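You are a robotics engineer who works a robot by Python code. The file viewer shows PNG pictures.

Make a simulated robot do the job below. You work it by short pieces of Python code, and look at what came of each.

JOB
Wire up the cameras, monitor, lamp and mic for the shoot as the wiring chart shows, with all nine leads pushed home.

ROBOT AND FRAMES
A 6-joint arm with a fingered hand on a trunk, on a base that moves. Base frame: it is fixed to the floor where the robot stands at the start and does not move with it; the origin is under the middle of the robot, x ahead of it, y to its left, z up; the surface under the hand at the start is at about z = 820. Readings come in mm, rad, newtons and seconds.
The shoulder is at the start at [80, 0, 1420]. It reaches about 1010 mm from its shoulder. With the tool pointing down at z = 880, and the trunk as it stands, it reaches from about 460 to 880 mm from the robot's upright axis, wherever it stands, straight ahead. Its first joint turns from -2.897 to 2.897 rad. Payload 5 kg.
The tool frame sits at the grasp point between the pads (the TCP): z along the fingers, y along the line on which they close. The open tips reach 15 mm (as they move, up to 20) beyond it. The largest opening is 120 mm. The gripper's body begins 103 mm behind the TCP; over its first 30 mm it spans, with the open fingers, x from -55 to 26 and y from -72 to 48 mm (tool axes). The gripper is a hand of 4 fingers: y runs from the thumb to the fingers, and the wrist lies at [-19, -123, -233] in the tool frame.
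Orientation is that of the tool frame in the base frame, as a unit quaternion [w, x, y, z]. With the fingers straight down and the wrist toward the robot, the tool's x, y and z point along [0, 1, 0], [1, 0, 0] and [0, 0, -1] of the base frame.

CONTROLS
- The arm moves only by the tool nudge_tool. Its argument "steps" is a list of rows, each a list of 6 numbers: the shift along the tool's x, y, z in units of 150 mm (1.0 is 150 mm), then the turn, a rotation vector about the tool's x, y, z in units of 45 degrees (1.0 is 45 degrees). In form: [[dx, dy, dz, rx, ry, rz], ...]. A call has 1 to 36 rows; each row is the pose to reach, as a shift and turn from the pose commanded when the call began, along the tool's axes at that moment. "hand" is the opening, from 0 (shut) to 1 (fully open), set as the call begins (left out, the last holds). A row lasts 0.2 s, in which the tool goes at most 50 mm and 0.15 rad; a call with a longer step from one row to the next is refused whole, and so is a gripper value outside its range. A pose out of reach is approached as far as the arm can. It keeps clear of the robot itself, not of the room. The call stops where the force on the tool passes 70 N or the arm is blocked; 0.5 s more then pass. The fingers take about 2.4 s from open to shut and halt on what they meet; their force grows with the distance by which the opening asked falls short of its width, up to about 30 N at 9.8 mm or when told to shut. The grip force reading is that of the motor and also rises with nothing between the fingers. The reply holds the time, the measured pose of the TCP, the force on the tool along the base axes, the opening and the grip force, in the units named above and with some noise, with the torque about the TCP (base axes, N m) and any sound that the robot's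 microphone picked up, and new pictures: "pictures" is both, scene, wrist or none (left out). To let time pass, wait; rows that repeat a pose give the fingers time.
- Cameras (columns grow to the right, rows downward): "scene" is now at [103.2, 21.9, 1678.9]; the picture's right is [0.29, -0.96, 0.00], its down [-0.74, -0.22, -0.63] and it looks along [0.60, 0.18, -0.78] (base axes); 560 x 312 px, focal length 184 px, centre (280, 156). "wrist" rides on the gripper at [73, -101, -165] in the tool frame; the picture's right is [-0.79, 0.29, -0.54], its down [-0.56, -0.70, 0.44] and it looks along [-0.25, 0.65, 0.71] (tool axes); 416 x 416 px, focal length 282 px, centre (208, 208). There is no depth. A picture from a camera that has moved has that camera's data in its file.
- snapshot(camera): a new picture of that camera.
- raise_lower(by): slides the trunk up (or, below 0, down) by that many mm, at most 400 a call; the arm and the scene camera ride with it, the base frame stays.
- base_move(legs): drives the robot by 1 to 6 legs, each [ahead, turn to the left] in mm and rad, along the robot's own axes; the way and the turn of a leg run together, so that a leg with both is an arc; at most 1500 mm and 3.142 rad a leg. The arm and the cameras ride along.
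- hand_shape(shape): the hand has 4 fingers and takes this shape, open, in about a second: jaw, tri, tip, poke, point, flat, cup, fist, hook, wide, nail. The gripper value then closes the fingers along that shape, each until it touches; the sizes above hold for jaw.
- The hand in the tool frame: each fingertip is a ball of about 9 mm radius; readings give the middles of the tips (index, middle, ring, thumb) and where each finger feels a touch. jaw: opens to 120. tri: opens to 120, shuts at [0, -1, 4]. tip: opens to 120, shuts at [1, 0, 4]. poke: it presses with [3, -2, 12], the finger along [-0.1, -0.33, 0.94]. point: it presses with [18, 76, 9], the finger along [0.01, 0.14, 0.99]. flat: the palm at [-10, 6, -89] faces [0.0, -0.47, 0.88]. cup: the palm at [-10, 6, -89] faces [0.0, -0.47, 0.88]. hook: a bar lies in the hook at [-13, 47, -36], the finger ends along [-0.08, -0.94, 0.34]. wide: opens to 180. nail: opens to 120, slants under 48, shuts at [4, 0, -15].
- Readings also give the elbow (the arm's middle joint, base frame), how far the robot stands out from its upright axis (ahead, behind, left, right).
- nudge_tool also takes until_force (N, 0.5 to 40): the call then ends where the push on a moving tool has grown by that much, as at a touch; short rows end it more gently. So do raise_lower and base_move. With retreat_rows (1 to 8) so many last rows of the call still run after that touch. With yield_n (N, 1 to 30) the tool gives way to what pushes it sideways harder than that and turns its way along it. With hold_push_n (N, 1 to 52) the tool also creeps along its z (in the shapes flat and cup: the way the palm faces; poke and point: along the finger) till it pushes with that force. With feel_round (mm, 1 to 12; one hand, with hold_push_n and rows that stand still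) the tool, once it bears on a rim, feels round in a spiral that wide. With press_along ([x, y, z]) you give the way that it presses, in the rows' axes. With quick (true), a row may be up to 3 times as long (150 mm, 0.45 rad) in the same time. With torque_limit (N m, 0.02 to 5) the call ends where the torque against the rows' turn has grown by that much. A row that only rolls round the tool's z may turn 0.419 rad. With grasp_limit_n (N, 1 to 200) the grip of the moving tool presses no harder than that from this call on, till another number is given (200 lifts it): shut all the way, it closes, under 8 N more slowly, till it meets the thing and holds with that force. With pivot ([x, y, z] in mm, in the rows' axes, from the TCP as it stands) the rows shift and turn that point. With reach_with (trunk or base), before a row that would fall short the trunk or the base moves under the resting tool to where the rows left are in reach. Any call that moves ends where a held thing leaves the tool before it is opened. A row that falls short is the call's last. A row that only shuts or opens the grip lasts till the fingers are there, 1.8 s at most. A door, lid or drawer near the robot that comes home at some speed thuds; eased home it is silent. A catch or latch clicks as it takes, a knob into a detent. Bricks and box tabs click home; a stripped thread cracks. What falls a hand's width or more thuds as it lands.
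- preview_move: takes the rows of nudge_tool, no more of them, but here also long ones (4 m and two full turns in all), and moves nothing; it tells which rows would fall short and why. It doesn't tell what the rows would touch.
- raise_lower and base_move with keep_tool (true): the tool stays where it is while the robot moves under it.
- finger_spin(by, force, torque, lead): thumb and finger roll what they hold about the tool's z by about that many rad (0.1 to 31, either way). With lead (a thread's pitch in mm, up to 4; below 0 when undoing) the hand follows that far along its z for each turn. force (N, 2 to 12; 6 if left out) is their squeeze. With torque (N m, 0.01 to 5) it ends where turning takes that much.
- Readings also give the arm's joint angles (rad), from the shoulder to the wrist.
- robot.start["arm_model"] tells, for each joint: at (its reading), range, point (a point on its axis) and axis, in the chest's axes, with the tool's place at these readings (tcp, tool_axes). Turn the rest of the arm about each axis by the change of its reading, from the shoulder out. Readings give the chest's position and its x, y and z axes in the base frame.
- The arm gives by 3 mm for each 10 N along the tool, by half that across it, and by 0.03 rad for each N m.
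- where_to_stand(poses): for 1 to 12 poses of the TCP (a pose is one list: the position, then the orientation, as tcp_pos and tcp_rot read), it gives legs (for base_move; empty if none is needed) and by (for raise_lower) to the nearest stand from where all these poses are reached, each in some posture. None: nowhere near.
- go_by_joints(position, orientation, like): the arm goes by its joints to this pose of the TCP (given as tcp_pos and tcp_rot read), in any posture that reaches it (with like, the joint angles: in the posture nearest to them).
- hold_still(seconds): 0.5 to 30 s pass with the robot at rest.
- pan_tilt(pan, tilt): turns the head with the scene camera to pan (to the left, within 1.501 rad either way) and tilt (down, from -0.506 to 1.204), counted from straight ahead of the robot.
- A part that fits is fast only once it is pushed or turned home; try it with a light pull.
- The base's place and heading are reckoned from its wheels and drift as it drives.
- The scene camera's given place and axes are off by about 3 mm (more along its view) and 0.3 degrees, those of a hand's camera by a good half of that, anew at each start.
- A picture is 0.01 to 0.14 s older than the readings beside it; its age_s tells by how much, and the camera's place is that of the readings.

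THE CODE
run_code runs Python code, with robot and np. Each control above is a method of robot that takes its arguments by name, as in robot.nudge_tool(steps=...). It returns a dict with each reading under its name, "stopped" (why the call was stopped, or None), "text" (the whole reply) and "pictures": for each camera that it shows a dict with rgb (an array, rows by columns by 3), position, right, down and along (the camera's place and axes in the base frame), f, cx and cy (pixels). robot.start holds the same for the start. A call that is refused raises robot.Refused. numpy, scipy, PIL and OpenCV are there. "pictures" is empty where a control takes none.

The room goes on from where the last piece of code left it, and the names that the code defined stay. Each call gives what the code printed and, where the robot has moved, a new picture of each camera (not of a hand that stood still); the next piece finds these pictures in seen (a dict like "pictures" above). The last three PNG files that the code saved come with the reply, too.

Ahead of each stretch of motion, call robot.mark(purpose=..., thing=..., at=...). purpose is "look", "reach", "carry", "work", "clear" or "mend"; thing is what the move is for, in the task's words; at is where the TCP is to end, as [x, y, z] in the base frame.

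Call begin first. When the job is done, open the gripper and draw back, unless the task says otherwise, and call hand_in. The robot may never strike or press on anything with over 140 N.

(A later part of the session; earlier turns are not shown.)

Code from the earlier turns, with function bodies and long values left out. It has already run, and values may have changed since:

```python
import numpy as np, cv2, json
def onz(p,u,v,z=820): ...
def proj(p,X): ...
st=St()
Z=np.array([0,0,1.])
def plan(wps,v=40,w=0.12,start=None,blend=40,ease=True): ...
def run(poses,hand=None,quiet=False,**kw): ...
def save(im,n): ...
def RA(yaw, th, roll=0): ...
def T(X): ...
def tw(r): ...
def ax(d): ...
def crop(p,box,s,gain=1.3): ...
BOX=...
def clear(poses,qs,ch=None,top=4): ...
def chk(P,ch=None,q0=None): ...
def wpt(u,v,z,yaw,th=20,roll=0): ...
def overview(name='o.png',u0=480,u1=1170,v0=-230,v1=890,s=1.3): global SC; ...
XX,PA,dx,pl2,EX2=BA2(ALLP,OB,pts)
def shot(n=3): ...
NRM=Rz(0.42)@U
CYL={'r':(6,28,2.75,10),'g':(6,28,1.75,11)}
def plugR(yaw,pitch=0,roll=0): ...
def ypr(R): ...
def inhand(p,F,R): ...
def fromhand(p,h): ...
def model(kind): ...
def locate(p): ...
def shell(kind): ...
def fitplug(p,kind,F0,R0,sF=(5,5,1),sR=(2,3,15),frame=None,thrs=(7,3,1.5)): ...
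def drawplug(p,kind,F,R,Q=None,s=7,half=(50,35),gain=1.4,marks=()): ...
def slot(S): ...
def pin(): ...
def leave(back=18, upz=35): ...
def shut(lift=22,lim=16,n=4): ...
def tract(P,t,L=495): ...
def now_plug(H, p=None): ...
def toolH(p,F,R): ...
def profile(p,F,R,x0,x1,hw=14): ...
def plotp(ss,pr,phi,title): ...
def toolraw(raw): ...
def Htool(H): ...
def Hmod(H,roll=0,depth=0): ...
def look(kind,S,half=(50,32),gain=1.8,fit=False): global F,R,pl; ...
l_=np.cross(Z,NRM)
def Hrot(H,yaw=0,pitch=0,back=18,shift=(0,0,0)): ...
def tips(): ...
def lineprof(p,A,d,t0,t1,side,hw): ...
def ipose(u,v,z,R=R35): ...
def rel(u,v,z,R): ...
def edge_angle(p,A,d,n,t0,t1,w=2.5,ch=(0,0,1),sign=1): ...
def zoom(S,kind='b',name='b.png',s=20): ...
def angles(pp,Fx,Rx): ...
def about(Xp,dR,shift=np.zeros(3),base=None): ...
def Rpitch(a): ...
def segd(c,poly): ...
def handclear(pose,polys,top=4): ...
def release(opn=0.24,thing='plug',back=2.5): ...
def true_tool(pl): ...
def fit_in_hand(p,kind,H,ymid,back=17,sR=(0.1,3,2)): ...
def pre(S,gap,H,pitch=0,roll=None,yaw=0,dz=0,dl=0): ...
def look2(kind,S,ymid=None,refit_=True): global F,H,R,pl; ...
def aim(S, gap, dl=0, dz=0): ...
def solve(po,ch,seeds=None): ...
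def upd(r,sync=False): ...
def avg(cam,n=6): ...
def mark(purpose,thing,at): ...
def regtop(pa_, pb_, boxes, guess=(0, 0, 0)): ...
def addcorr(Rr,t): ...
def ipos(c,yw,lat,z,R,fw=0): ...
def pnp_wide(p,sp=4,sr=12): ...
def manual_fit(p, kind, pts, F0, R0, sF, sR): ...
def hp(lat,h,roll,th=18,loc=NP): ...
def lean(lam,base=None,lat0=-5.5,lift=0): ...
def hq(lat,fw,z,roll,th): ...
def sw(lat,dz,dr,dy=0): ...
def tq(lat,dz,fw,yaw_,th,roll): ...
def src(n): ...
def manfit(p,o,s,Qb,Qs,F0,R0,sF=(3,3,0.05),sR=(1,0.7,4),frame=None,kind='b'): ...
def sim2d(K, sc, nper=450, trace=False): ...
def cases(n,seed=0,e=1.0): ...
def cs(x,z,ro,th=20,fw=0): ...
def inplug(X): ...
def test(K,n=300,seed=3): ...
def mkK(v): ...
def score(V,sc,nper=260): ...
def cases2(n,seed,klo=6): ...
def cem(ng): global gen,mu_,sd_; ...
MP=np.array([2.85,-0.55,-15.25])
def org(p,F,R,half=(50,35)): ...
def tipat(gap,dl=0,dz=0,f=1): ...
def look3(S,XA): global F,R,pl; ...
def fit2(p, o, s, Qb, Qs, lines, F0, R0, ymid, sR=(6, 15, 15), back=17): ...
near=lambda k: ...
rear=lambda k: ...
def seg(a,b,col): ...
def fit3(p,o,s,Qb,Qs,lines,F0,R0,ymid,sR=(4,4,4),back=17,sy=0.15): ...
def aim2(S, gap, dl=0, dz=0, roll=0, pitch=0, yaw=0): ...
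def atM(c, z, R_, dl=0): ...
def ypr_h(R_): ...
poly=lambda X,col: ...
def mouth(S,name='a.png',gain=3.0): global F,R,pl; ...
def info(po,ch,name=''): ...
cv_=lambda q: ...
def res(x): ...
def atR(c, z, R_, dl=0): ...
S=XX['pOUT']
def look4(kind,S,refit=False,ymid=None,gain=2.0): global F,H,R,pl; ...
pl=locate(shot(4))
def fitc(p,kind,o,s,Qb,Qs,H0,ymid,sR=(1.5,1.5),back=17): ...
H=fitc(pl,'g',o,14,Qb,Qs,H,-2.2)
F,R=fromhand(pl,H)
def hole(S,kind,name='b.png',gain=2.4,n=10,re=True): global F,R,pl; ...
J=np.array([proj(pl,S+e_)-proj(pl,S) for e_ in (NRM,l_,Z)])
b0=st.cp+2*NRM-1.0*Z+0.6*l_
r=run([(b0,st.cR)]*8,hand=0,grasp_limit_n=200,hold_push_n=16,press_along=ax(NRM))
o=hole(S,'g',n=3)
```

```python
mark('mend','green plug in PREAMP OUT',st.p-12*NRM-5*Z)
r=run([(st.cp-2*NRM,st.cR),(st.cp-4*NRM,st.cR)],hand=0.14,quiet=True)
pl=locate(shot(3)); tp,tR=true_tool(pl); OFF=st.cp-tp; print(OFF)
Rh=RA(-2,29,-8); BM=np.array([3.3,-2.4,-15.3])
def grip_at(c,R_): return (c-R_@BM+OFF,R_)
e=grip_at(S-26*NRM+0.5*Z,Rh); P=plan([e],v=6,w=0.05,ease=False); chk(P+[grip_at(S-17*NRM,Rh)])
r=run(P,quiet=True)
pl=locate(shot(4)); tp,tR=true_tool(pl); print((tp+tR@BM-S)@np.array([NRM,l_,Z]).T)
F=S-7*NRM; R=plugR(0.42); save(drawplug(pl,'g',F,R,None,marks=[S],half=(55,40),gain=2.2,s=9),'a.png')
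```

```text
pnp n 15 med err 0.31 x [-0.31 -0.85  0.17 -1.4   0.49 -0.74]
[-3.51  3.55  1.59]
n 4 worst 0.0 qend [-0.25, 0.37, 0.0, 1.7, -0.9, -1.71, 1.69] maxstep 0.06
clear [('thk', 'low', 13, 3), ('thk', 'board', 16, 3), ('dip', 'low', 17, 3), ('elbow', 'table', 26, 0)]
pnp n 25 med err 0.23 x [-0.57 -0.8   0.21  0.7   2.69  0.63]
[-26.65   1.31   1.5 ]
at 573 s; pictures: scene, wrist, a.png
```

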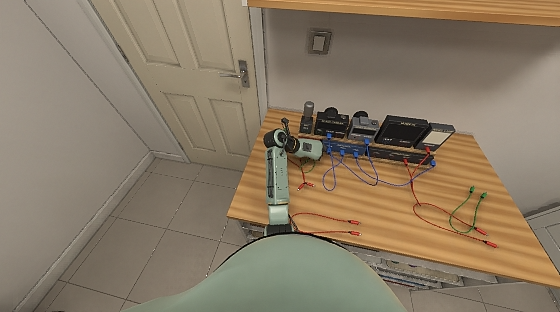

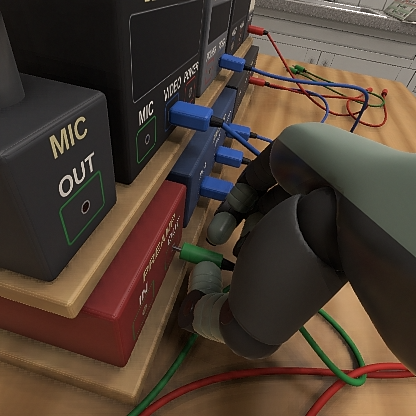

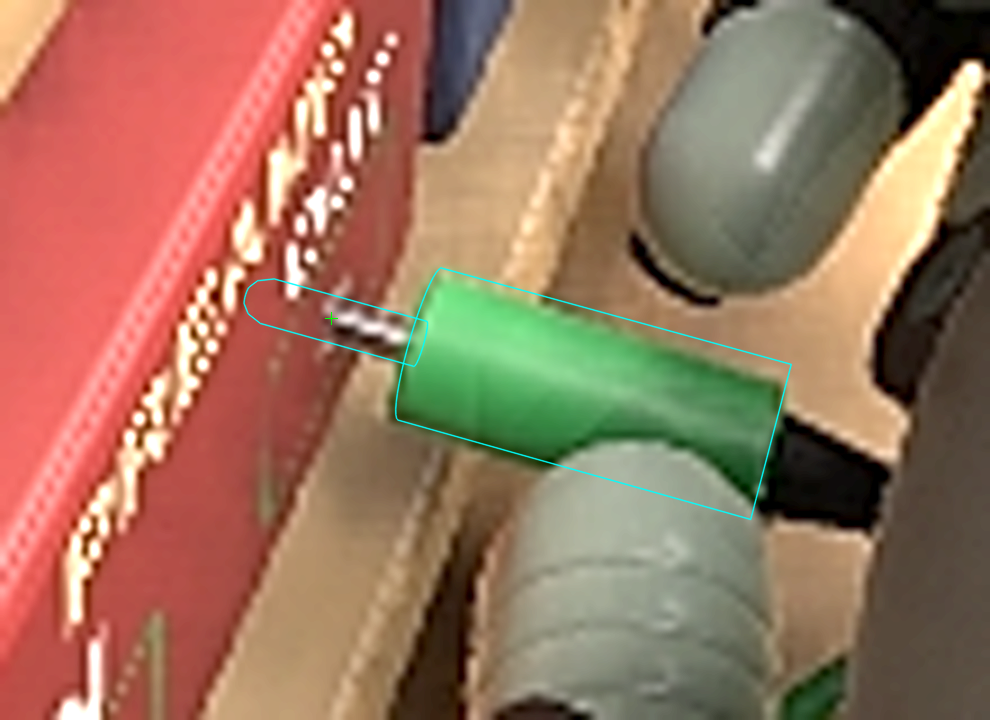

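```python
b0=st.cp-0.9*l_-1.6*Z
mark('work','push the green plug into PREAMP OUT',b0+7*NRM)
r=run([(b0,st.cR)]*2,hand=0,grasp_limit_n=8); print(r['fingertips'])
r=run([(st.cp,st.cR)]*8,hand=0,grasp_limit_n=200,hold_push_n=17,press_along=ax(NRM)); print(r['fingertips'])
o=hole(S,'g',n=3); save(crop(pl,(140,200,260,340),7,2.2),'a.png')
```

```text
clock: 574.1 | tcp_pos: [916.3, 495.3, 842.3] | contact_force: [-0.2, -0.5, 0.6] | ft_torque: [0.0, 0.01, -0.04] | width: 4.8 | finger_force: 6.3 | touch: [[4.5, 1.2, -13.1], -, -, [2.2, -9.7, -14.7]] | joint angles: [-0.25, 0.365, 0.0, 1.705, -0.895, -1.71, 1.693] | joints allow a turn about the tool's z of: [0.524, -3.491]
[[4.6, 9.0, -12.6], [-11.7, -5.2, -56.2], [-33.0, -8.1, -65.1], [3.0, -19.0, -16.1]]
clock: 575.9 | tcp_pos: [921.4, 495.1, 842.9] | contact_force: [-14.6, 1.9, -0.6] | mean force: [-10.76, 0.51, 0.14] | ft_torque: [-0.02, -0.21, -0.03] | width: 5.8 | finger_force: 29.7 | touch: [[5.7, 3.6, -14.9], -, -, [1.4, -7.0, -16.8]] | joint angles: [-0.246, 0.382, 0.0, 1.677, -0.894, -1.703, 1.703] | joints allow a turn about the tool's z of: [0.524, -3.665]
[[4.5, 7.9, -16.3], [-11.9, -3.4, -68.1], [-33.0, -6.4, -78.6], [1.1, -14.2, -17.6]]
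pnp n 22 med err 0.38 x [-0.24 -0.44  0.79  0.2   2.78  0.61]
[ 2.3   5.29 -8.13] tip to go: along -9.0 left -0.3 up 1.1
at 576 s; pictures: scene, wrist, b.png, a.png
```

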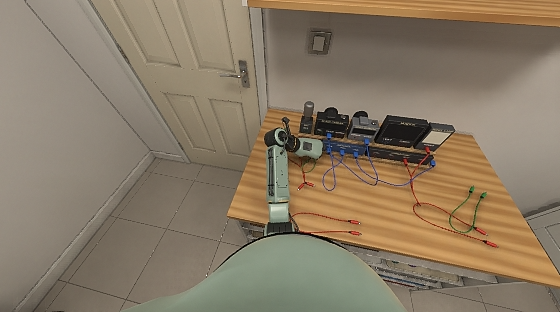

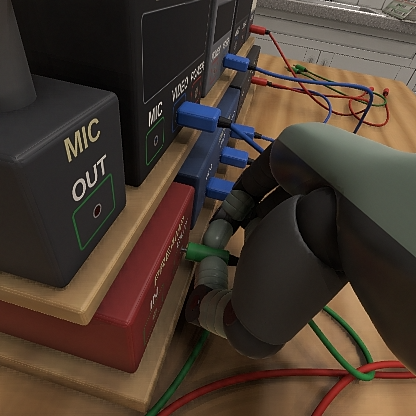

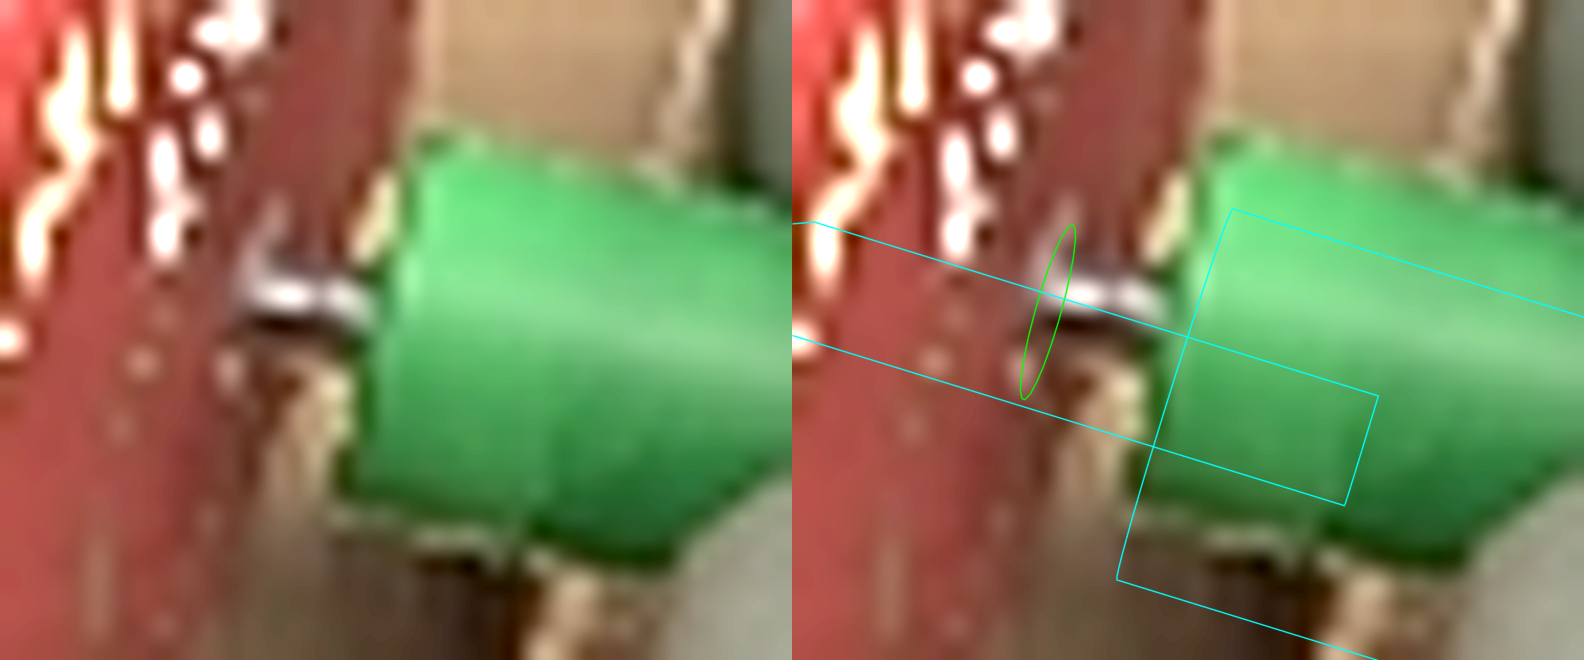

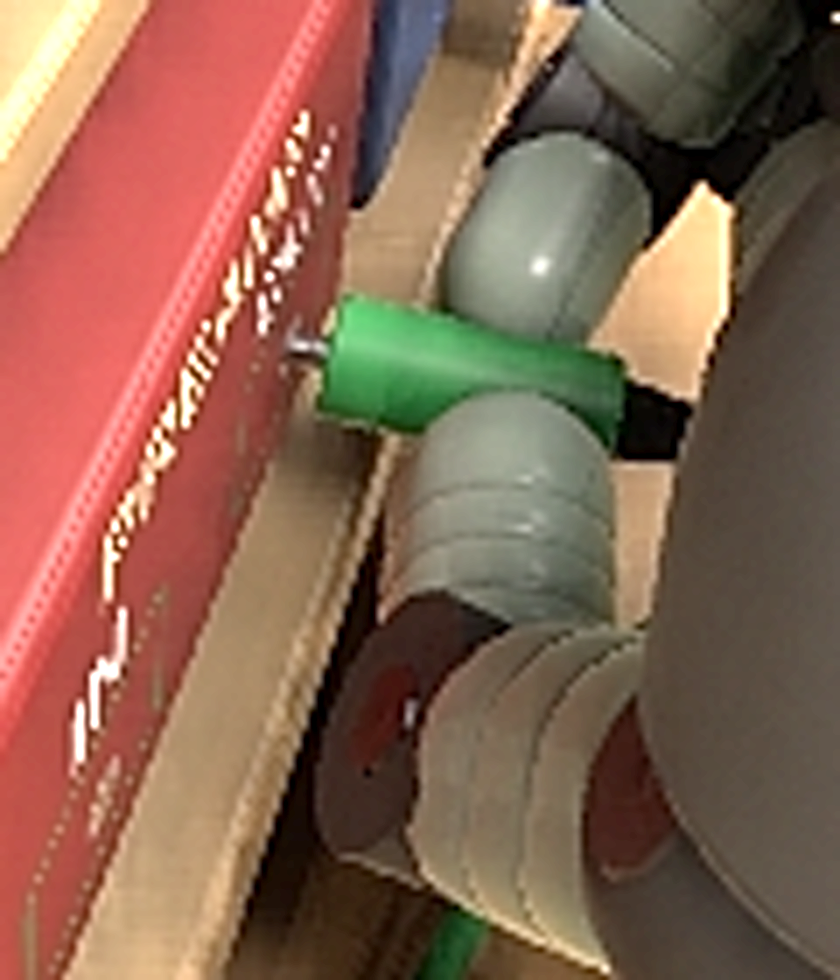

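```python
b0=st.cp+0.7*l_
r=run([(b0,st.cR)]*8,hand=0,grasp_limit_n=200,hold_push_n=24,press_along=ax(NRM)); print(r['fingertips'])
o=hole(S,'g',n=3); save(crop(pl,(140,200,260,340),7,2.2),'a.png')
```

```text
clock: 577.7 | tcp_pos: [927.8, 494.6, 843.3] | contact_force: [-20.5, 2.9, 0.5] | mean force: [-17.4, 1.74, 0.48] | ft_torque: [0.0, -0.35, -0.07] | width: 6.4 | finger_force: 29.8 | touch: [[4.9, 4.3, -15.7], -, -, [-0.7, -7.5, -16.8]] | joint angles: [-0.244, 0.396, 0.0, 1.653, -0.894, -1.691, 1.712] | joints allow a turn about the tool's z of: [0.524, -3.665] | heard: snap
[[5.8, 9.0, -16.6], [-11.7, -2.2, -69.9], [-33.1, -6.2, -79.0], [-1.1, -13.7, -18.4]]
pnp n 21 med err 0.37 x [-0.06 -1.8   1.66 -0.37  1.88 -0.34]
[ 2.37  5.58 -8.36] tip to go: along -16.1 left -0.3 up 0.8
at 578 s; pictures: scene, wrist, b.png, a.png
```

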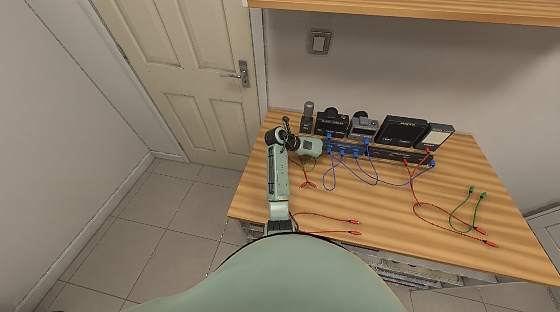

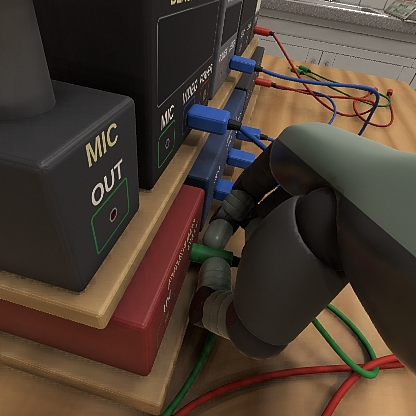

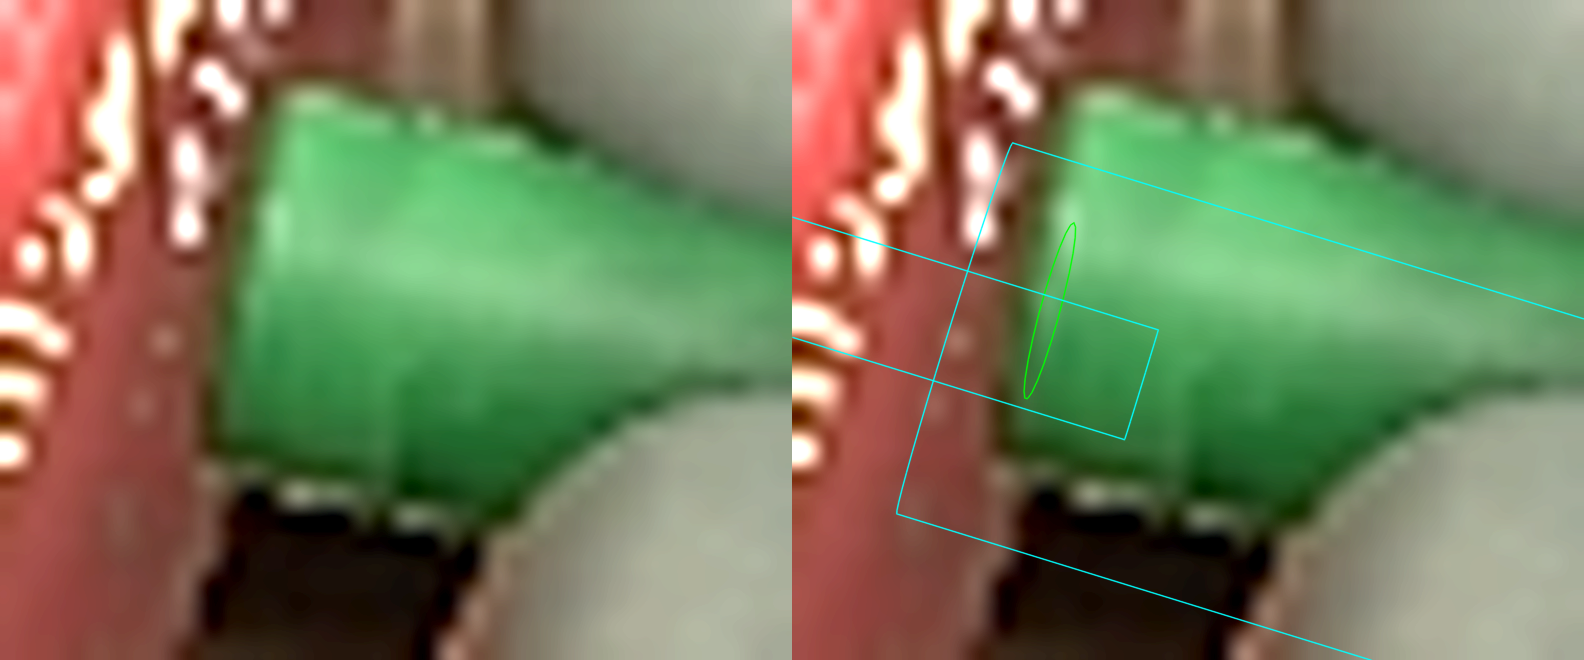

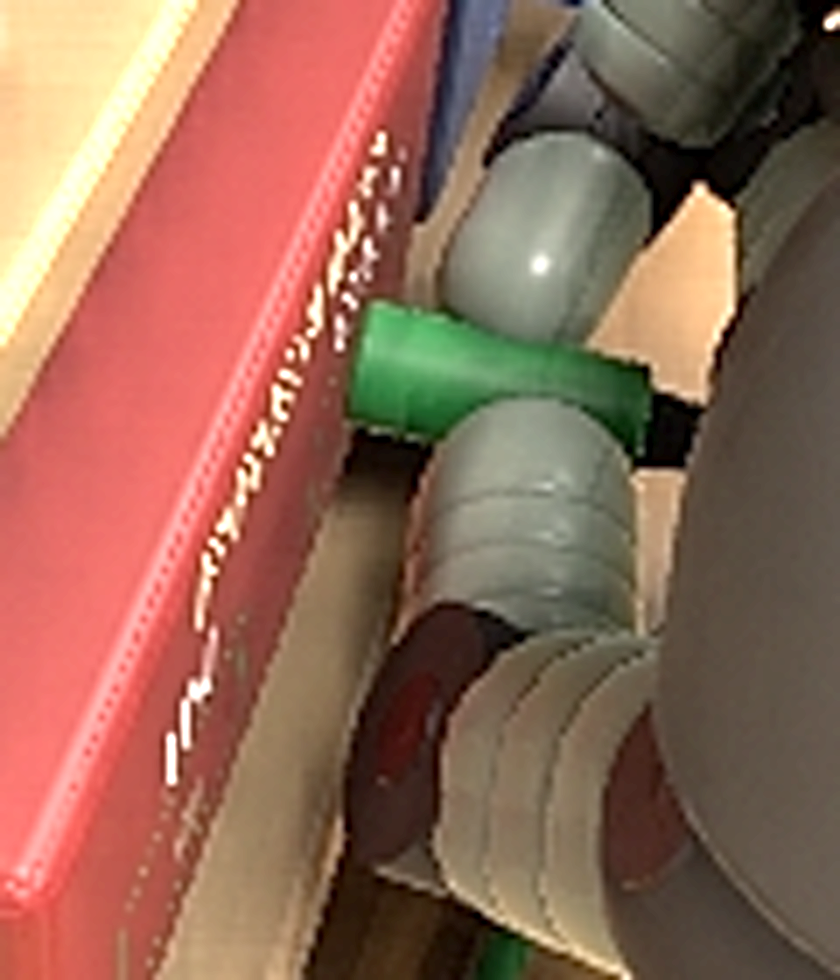

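```python
def release2(thing,opn=0.17,back=4):
    # open, ease off, and take the commanded pose from the picture
    global OFF
    mark('clear',thing,st.p-back*NRM)
    r=run([(st.cp-2*NRM,st.cR),(st.cp-back*NRM-2*NRM,st.cR)],hand=opn,quiet=True)
    tp,tR=true_tool(shot(1)); d=st.cp-(tp+st.p)/2; st.cp=(tp+st.p)/2; OFF=np.zeros(3); print('resync',d.round(1),'force',r['contact_force'],r.get('touch'))
release2('green plug in PREAMP OUT')
overview('c.png',560,1150,500,890,2)
```

```text
resync [-8.5  0.1  2.5] force [0.5, -0.4, -0.2] None
at 579 s; pictures: scene, wrist, c.png
```

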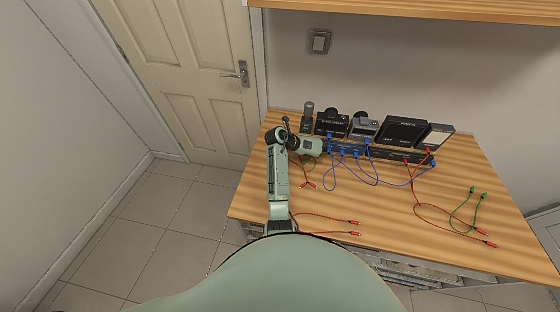

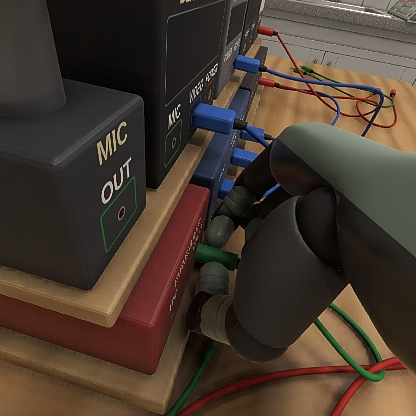

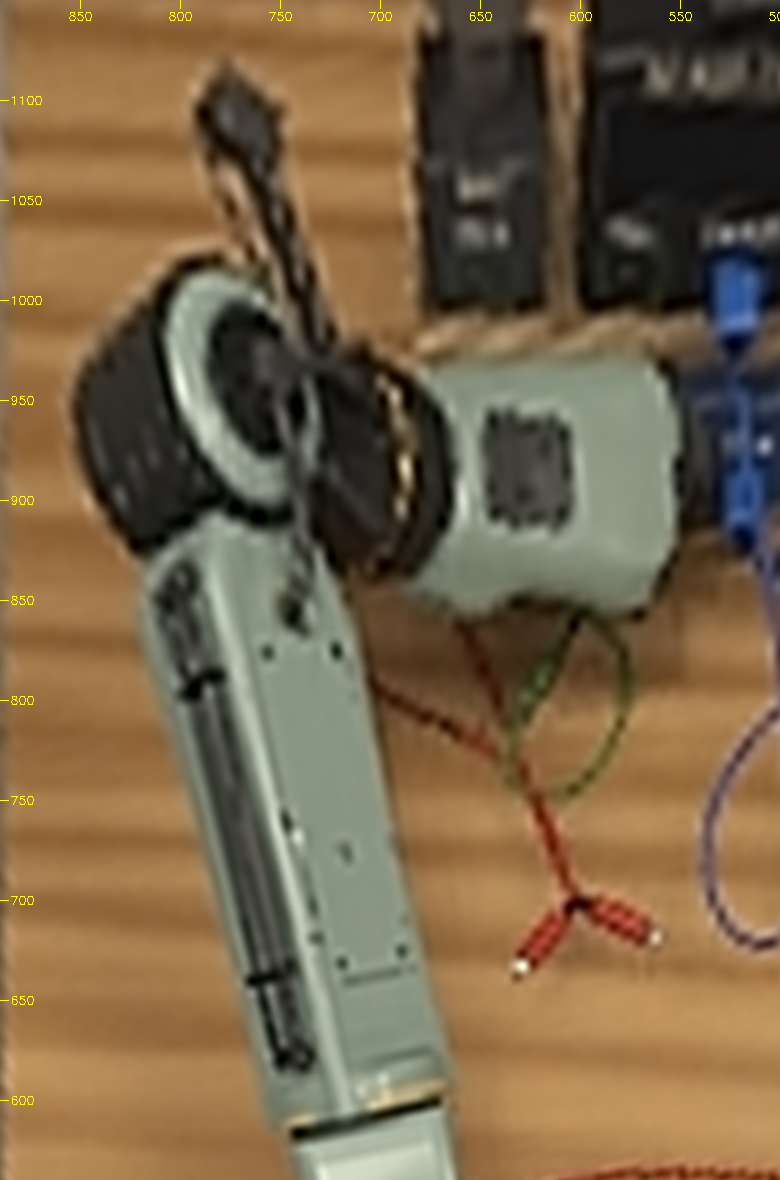

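```python
e=wpt(965,790,892,4,30)
W=[leave(24,30),wpt(812,660,915,0,29,-5),wpt(845,765,915,2,30),e]
P=plan(W,v=36,blend=28); qs=chk(P)
mark('reach','green lead plug for BLACK CAMERA MIC',e[0])
r=run(P)
pw=shot(6); save(crop(pw,(0,0,416,416),2.4,1.5),'a.png'); overview('c.png',560,1150,500,890,2)
```

```text
n 11 worst 0.0 qend [-0.46, 0.76, 0.0, 1.17, -0.79, -1.68, 1.94] maxstep 0.16
clear [('thk', 'low', 12, 0), ('dip', 'low', 16, 0), ('thk', 'board', 24, 0), ('pip', 'low', 26, 0)]
clock: 581.4 | tcp_pos: [1043.6, 681.2, 878.5] | contact_force: [-0.5, 0.2, 0.0] | ft_torque: [0.03, 0.01, 0.04] | width: 21.5 | finger_force: 0.1 | joint angles: [-0.457, 0.761, 0.0, 1.168, -0.792, -1.686, 1.941] | joints allow a turn about the tool's z of: [1.047, -4.712]
at 581 s; pictures: scene, wrist, a.png, c.png
```

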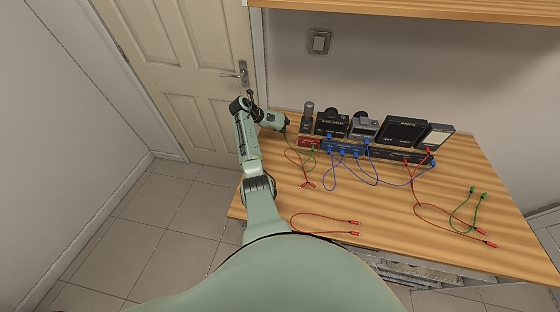

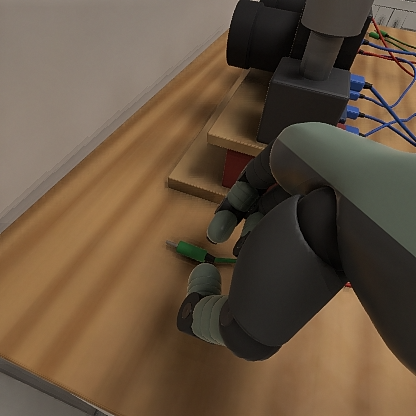

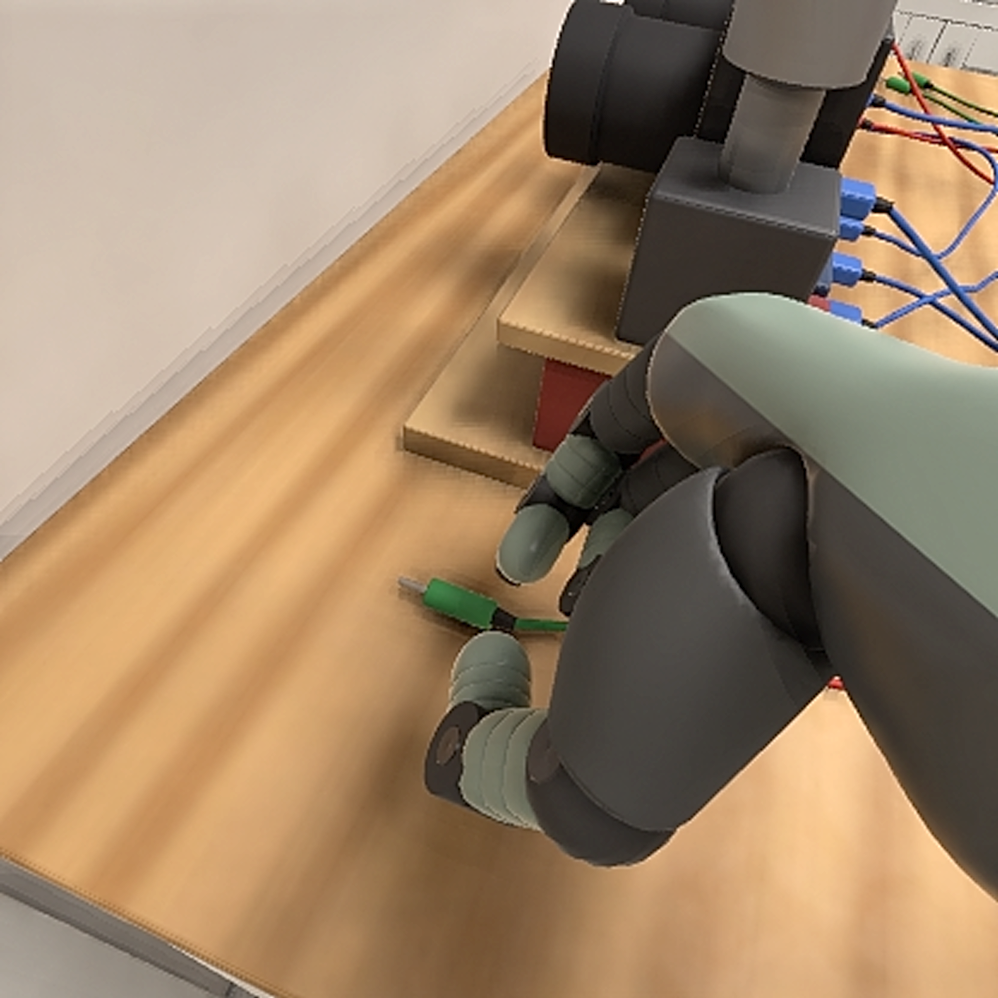

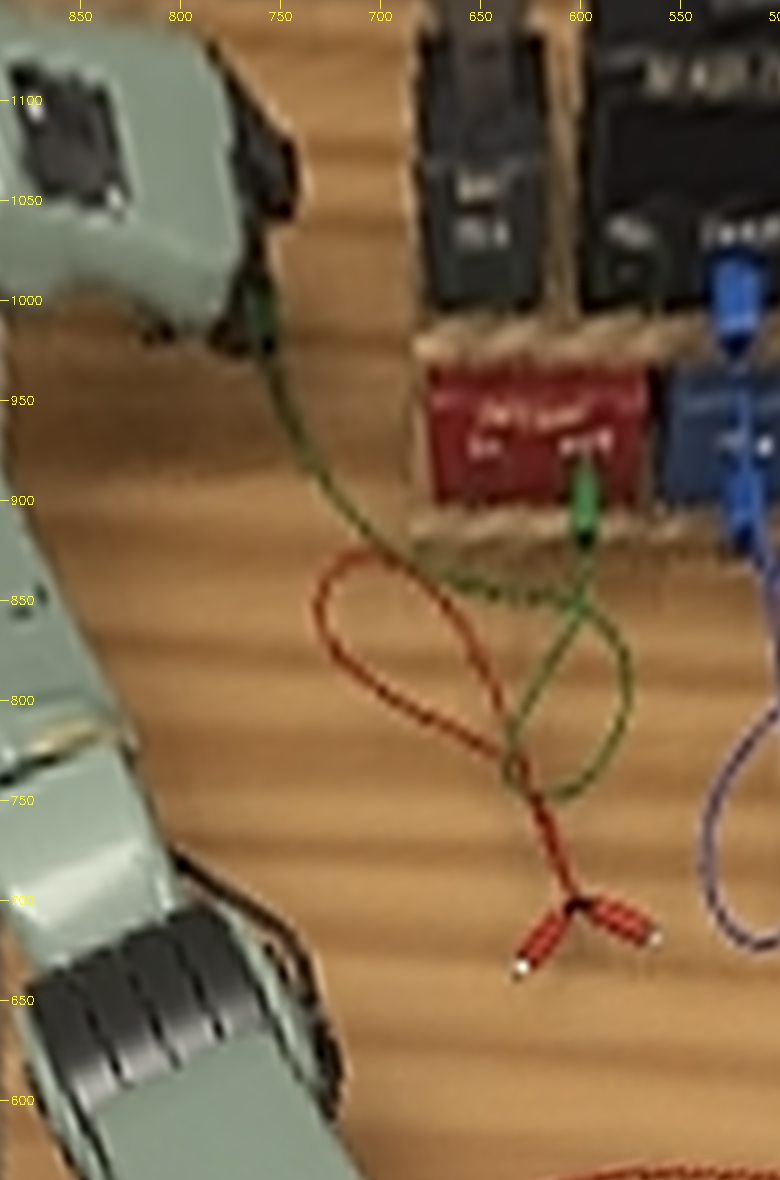

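```python
for (x,y),z in (((403,430),839),((520,468),839),((500,320),912),((630,355),912)): print(T(onz(pw,x/2.4,y/2.4,z)).round(1))
F,R,Q,e_=fitplug(pw,'g',onz(pw,427/2.4,591/2.4,826.9),plugR(-3),sF=(5,5,0.05),sR=(0.1,0.5,15)); print(T(F),ypr(R),e_)
save(drawplug(pw,'g',F,R,Q,s=9,half=(50,35),gain=2),'a.png')
BOX['board']=(872,1050,68,687,820,839); BOX['shelfb']=(897,1010,68,684,900,912)
tp,tR=true_tool(pw); OFF=st.cp-tp; print(OFF)
yw=ypr(R)[0]-1; Rh=RA(yw,27,0); c=F-17.5*R[:,0]
P=plan([atR(c+8*l_,862,Rh),atR(c,841,Rh)],v=16,blend=8,ease=False); qs=chk(P+[atR(c,831,Rh)]); clear(P+[atR(c,831,Rh)],qs,top=8)
```

```text
[1048.4  685.8  839. ]
[990.7 685.8 839. ]
[1006.   686.6  912. ]
[956.5 685.5 912. ]
[1003.43  754.4   826.9 ] [-2.35  0.07 -0.  ] 0.42055616812790675
[ 2.65 -2.21 -1.84]
n 6 worst 0.0 qend [-0.39, 0.86, 0.0, 0.8, -0.78, -1.57, 2.15] maxstep 0.09
clear [('ring', 'table', 3, 5), ('thk', 'table', 6, 5), ('ringp', 'table', 6, 5), ('pip', 'low', 6, 4)]
clear [('ring', 'table', 3, 5), ('thk', 'table', 6, 5), ('ringp', 'table', 6, 5), ('pip', 'low', 6, 4), ('dip', 'table', 8, 5), ('mcp', 'shelfb', 9, 4), ('mcp', 'low', 11, 4), ('pip', 'board', 12, 5)]
at 581 s; pictures: a.png
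```

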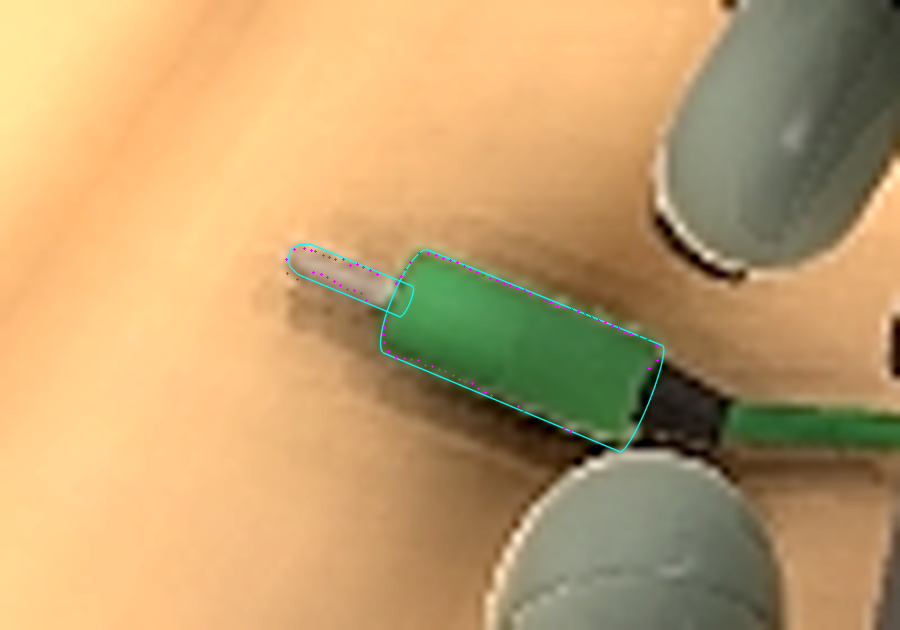

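```python
OFF=np.array([2.0,-1.0,-1.0])
yw=-2; Rh=RA(yw,26.5,0); c=F-17.5*R[:,0]+1.5*l_
mark('reach','green lead plug for BLACK CAMERA MIC',atR(c,831,Rh)[0])
P=plan([atR(c+9*l_,864,Rh),atR(c,841,Rh)],v=16,blend=8,ease=False)
r=run(P,quiet=True)
r=run([atR(c,z,Rh) for z in (836,833,830.5,828.5)],until_force=3); print('down',pin().round(1),tw(r))
pw=shot(4); F,R,Q,e_=fitplug(pw,'g',F,R,sF=(3,3,0.05),sR=(0.1,0.5,8)); tp,tR=true_tool(pw); print(T(F),ypr(R),e_,'pinch rel',(R.T@(tp+tR@MP-F)).round(1))
save(drawplug(pw,'g',F,R,Q,half=(60,50),gain=2),'a.png')
```

```text
STOPPED stopped in row 4: the force on the tool changed by as much as was asked; the commanded pose now lies on the row's line, as far along as the tool got
clock: 584.2 | tcp_pos: [1061.5, 643.6, 815.9] | contact_force: [-0.2, 0.0, 1.5] | ft_torque: [0.0, 0.0, 0.0] | width: 21.5 | finger_force: 0.0 | touch: [-, -, -, [-2.8, -21.1, -6.9]] | joint angles: [-0.396, 0.846, 0.0, 0.841, -0.764, -1.581, 2.1] | joints allow a turn about the tool's z of: [0.349, -3.84] | stopped in row 4: the force on the tool changed by as much as was asked; the commanded pose now lies on the row's line, as far along as the tool got
down [987.5 756.2 831.8] [None, None, None, [986.4, 777.3, 820.9]]
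[1003.9   754.87  826.89] [-1.8   0.04 -0.  ] 0.5752894584562979 pinch rel [-18.5   1.    2.2]
at 584 s; pictures: scene, wrist, a.png
```

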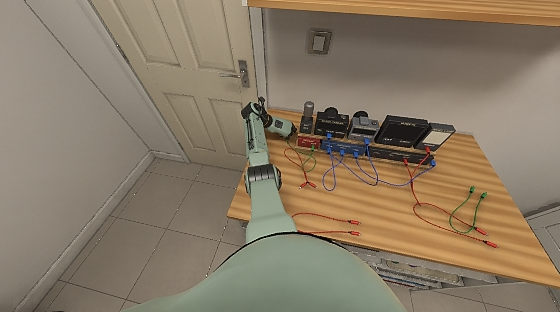

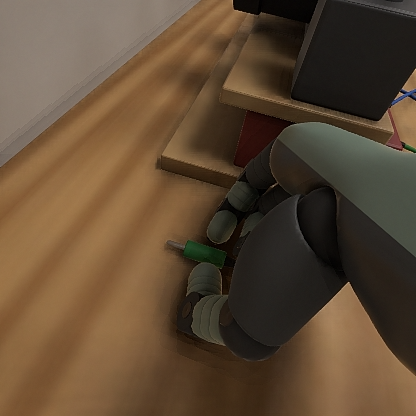

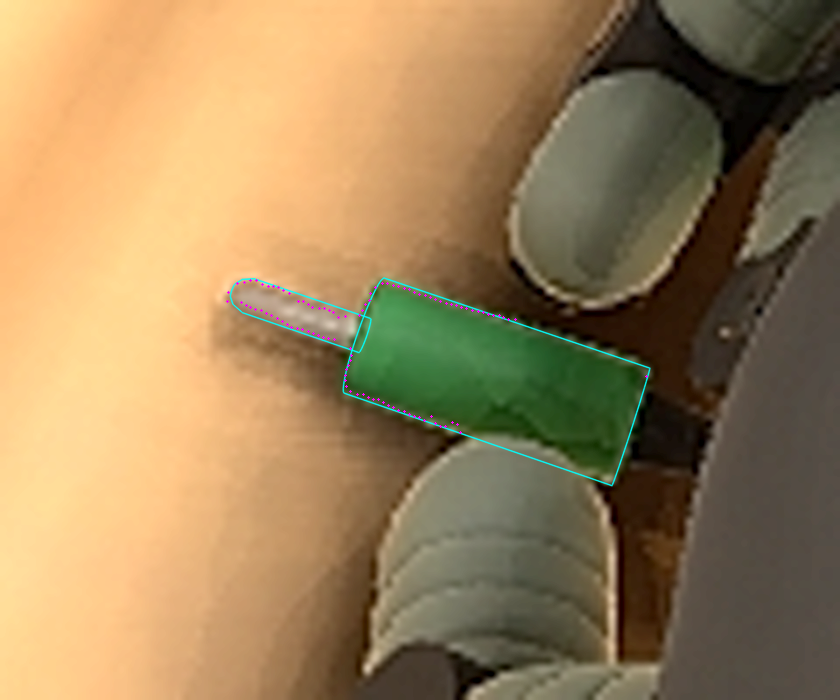

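```python
H0=inhand(pw,F,R)
mark('carry','green lead plug to BLACK CAMERA MIC',st.p+26*Z)
r=run([(st.cp,st.cR)]*4,hand=0,grasp_limit_n=5,hold_push_n=3,press_along=ax(-Z)); print(tw(r))
r=run([(st.cp+z*Z+0.35*z*l_,st.cR) for z in (3,9,17,26)],hand=0,grasp_limit_n=9); ft=np.array(r['fingertips']); print('finger mid',(ft[0]+ft[3])/2)
pw=shot(4); H,Q=fit_in_hand(pw,'g',H0,-2.1); F,R=fromhand(pw,H); print(ypr(R)); save(drawplug(pw,'g',F,R,Q,s=9,gain=2),'a.png')
S=XX['blackM']; tp,tR=true_tool(pw); st.cp=(tp+st.p)/2; OFF=np.array([1.0,0.3,0.0])
polys={'blackV':([T(XX['blackV'])+[0,5,0],T(XX['blackV'])+[-28,5,0],T(XX['blackV'])+[-40,0,0]],6),'bVcord':([(868,536,923),(830,530,900),(790,515,850),(740,490,825)],2.5)}
for ro in (-10,-15,-20):
    po=pre(S,-1,H,roll=ro); print(ro,handclear(po,polys,5)); info(po,st.chest)
```

```text
clock: 586.5 | tcp_pos: [1062.5, 642.4, 813.7] | contact_force: [-0.2, 1.0, 2.7] | mean force: [-0.24, 1.13, 2.89] | ft_torque: [0.03, -0.02, 0.01] | width: 6.8 | finger_force: 5.1 | touch: [[2.7, 4.1, -14.3], -, -, [4.6, -9.9, -11.4]] | joint angles: [-0.394, 0.845, 0.0, 0.84, -0.764, -1.58, 2.101] | joints allow a turn about the tool's z of: [0.349, -3.84]
[[988.5, 751.0, 827.7], None, None, [991.9, 764.9, 826.0]]
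clock: 587.6 | tcp_pos: [1061.7, 651.6, 837.4] | contact_force: [-0.1, -0.5, -1.3] | ft_torque: [-0.03, -0.02, 0.0] | width: 5.7 | finger_force: 4.6 | touch: [[1.9, 4.2, -10.8], -, -, [4.1, -7.1, -12.3]] | joint angles: [-0.408, 0.86, 0.0, 0.88, -0.768, -1.628, 2.072] | joints allow a turn about the tool's z of: [0.524, -4.014]
finger mid [  3.8   -2.65 -15.7 ]
depth by fingers -2.7
in tool [  2.9  -2.1 -12.8] [ 0.91 -0.09  0.41] rms 0.49 107
[ 3.79  1.7  -0.11]
-10 [(1, 'cam', 'mic'), (3, 'dip', 'blackV'), (3, 'thk', 'black'), (4, 'thk', 'mic'), (6, 'thk', 'shelfb')]
 [-0.22  0.56  0.    1.61 -0.95 -1.83  1.57] clear [('cam', 'mic', 1, 0), ('thk', 'black', 3, 0), ('thk', 'mic', 4, 0)]
-15 [(2, 'thk', 'shelfb'), (3, 'thk', 'black'), (4, 'thk', 'mic'), (7, 'dip', 'blackV'), (10, 'thmid', 'mic')]
 [-0.24  0.55  0.    1.58 -1.03 -1.79  1.57] clear [('thk', 'shelfb', 2, 0), ('thk', 'black', 3, 0), ('thk', 'mic', 4, 0)]
-20 [(-1, 'thk', 'shelfb'), (3, 'thk', 'black'), (4, 'thk', 'mic'), (8, 'thk', 'low'), (10, 'dip', 'blackV')]
 [-0.26  0.54  0.    1.55 -1.11 -1.76  1.58] clear [('thk', 'shelfb', -1, 0), ('thk', 'black', 3, 0), ('thk', 'mic', 4, 0)]
at 588 s; pictures: scene, wrist, a.png
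```

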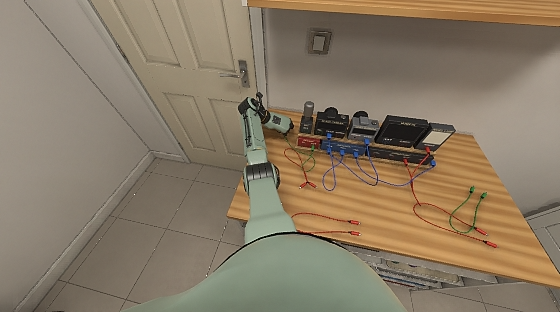

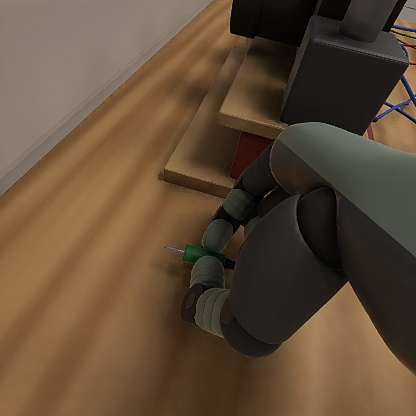

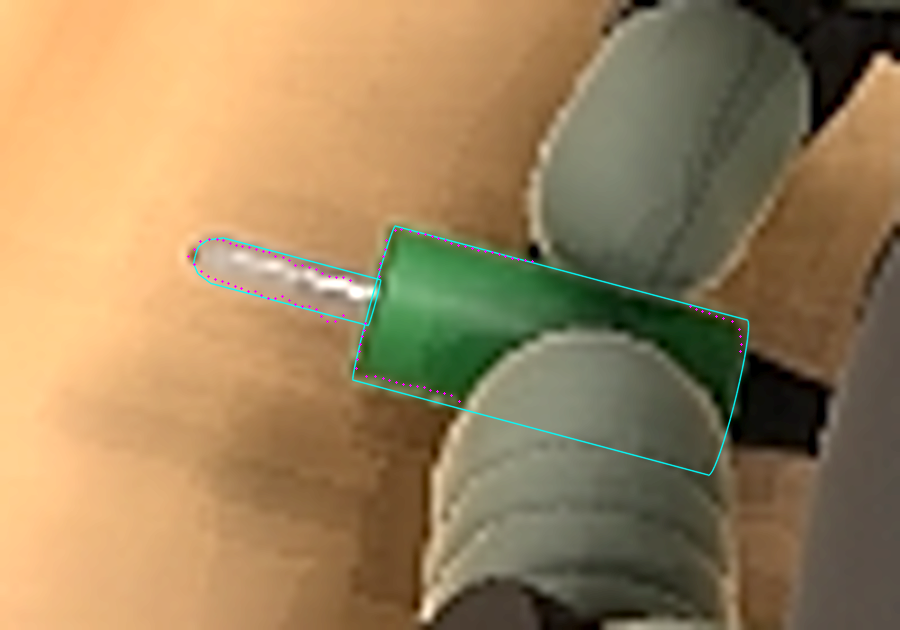

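```python
e=pre(S,27,H,roll=-13)
W=[wpt(940,776,882,-2,26),wpt(845,750,915,-3,26,-4),wpt(828,650,935,-4,25,-10),pre(S,52,H,roll=-13,dz=2),e]
P=plan(W,v=30,blend=28); qs=chk(P); print(qs.min(0))
mark('carry','green lead plug to BLACK CAMERA MIC',e[0])
r=run(P); print(r['fingertips'])
look4('g',S); o=np.array([158,226]); save(crop(pl,(158,226,240,286),14,2.2),'b.png')
```

```text
n 13 worst 0.0 qend [-0.24, 0.49, 0.0, 1.7, -1.01, -1.84, 1.53] maxstep 0.15
clear [('thk', 'low', 20, 12), ('pip', 'shelfb', 21, 0), ('pip', 'low', 21, 0), ('pip', 'mic', 22, 2)]
[-0.49  0.45  0.    0.97 -1.04 -2.    1.51]
clock: 590.9 | tcp_pos: [918.1, 475.5, 913.6] | contact_force: [-0.5, -0.5, 0.6] | ft_torque: [0.0, -0.03, 0.01] | width: 4.0 | finger_force: 3.5 | touch: [[3.4, 2.4, -10.4], -, -, [2.7, -7.3, -11.1]] | joint angles: [-0.246, 0.494, 0.0, 1.7, -1.021, -1.843, 1.532] | joints allow a turn about the tool's z of: [0.175, -3.142]
[[5.2, 10.3, -14.4], [-11.1, -3.1, -67.7], [-33.8, -5.1, -76.3], [3.9, -15.0, -17.1]]
pnp n 10 med err 0.35 x [-0.89 -1.37 -0.3  -0.85  4.16 -2.04]
plug [879.4 578.5 924.7] [  0.09  -0.39 -13.31] tip to go: along 13.8 left 1.0 up -0.3
at 591 s; pictures: scene, wrist, a.png, b.png
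```

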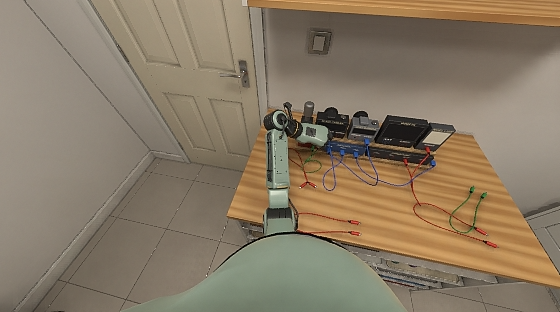

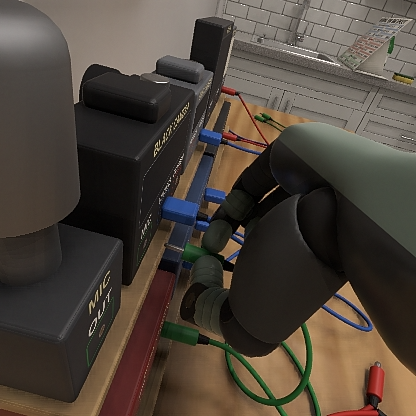

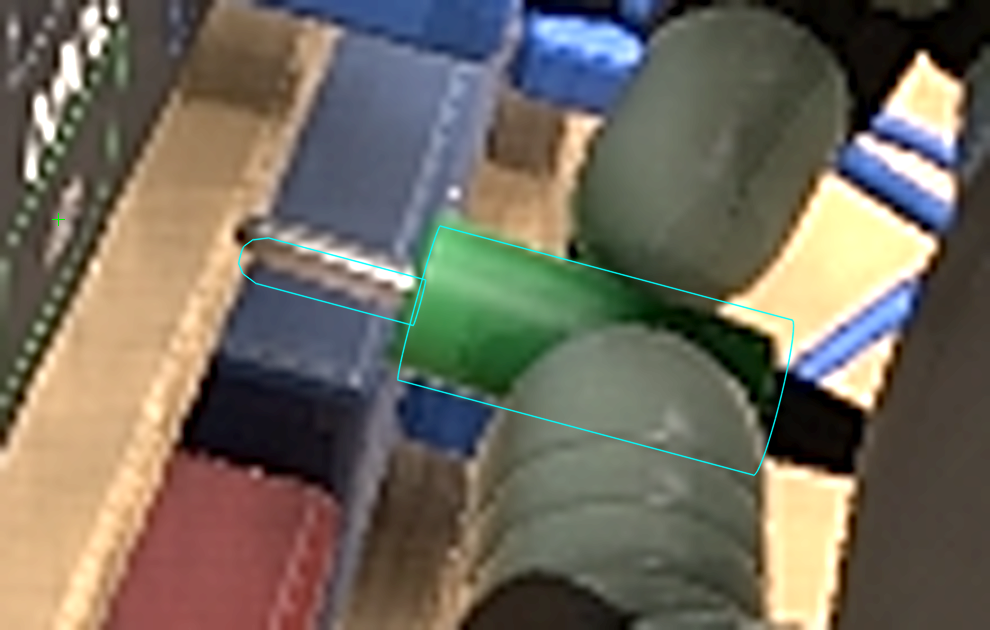

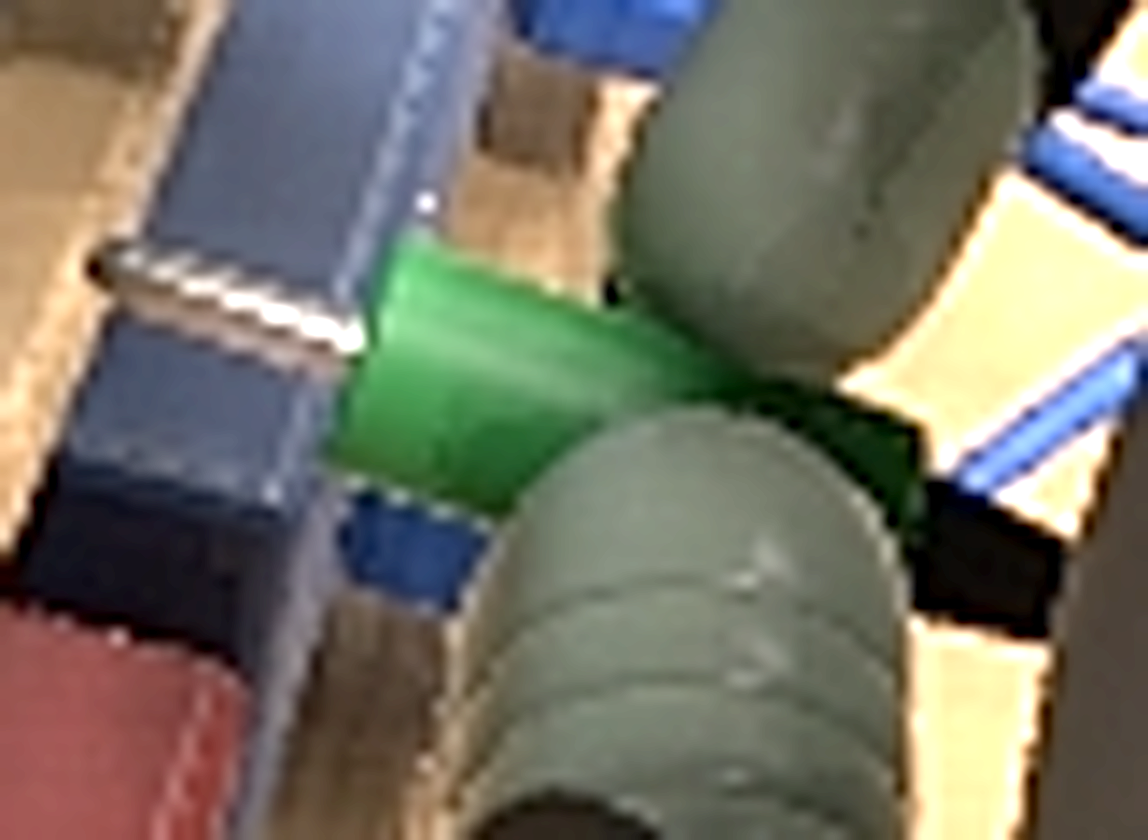

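```python
pl=locate(shot(12)); o=np.array([160,234]); im=crop(pl,(160,234,232,276),20,2.6); save(im,'a.png')
c=pl['rgb'][234:276,160:232].astype(np.float32); g=(c[...,1]-0.5*(c[...,0]+c[...,2]))/(c.sum(2)+15)
save(np.clip(cv2.resize(g,None,fx=20,fy=20,interpolation=cv2.INTER_CUBIC)*600+40,0,255).astype(np.uint8),'b.png')
F,R=fromhand(pl,H); d=F-pl['position']; d/=np.linalg.norm(d); print(d@R)
```

```text
pnp n 10 med err 0.34 x [-0.92 -1.37 -0.28 -0.8   4.03 -1.96]
[ 0.04 -0.51 -0.86]
at 591 s; pictures: a.png, b.png
```

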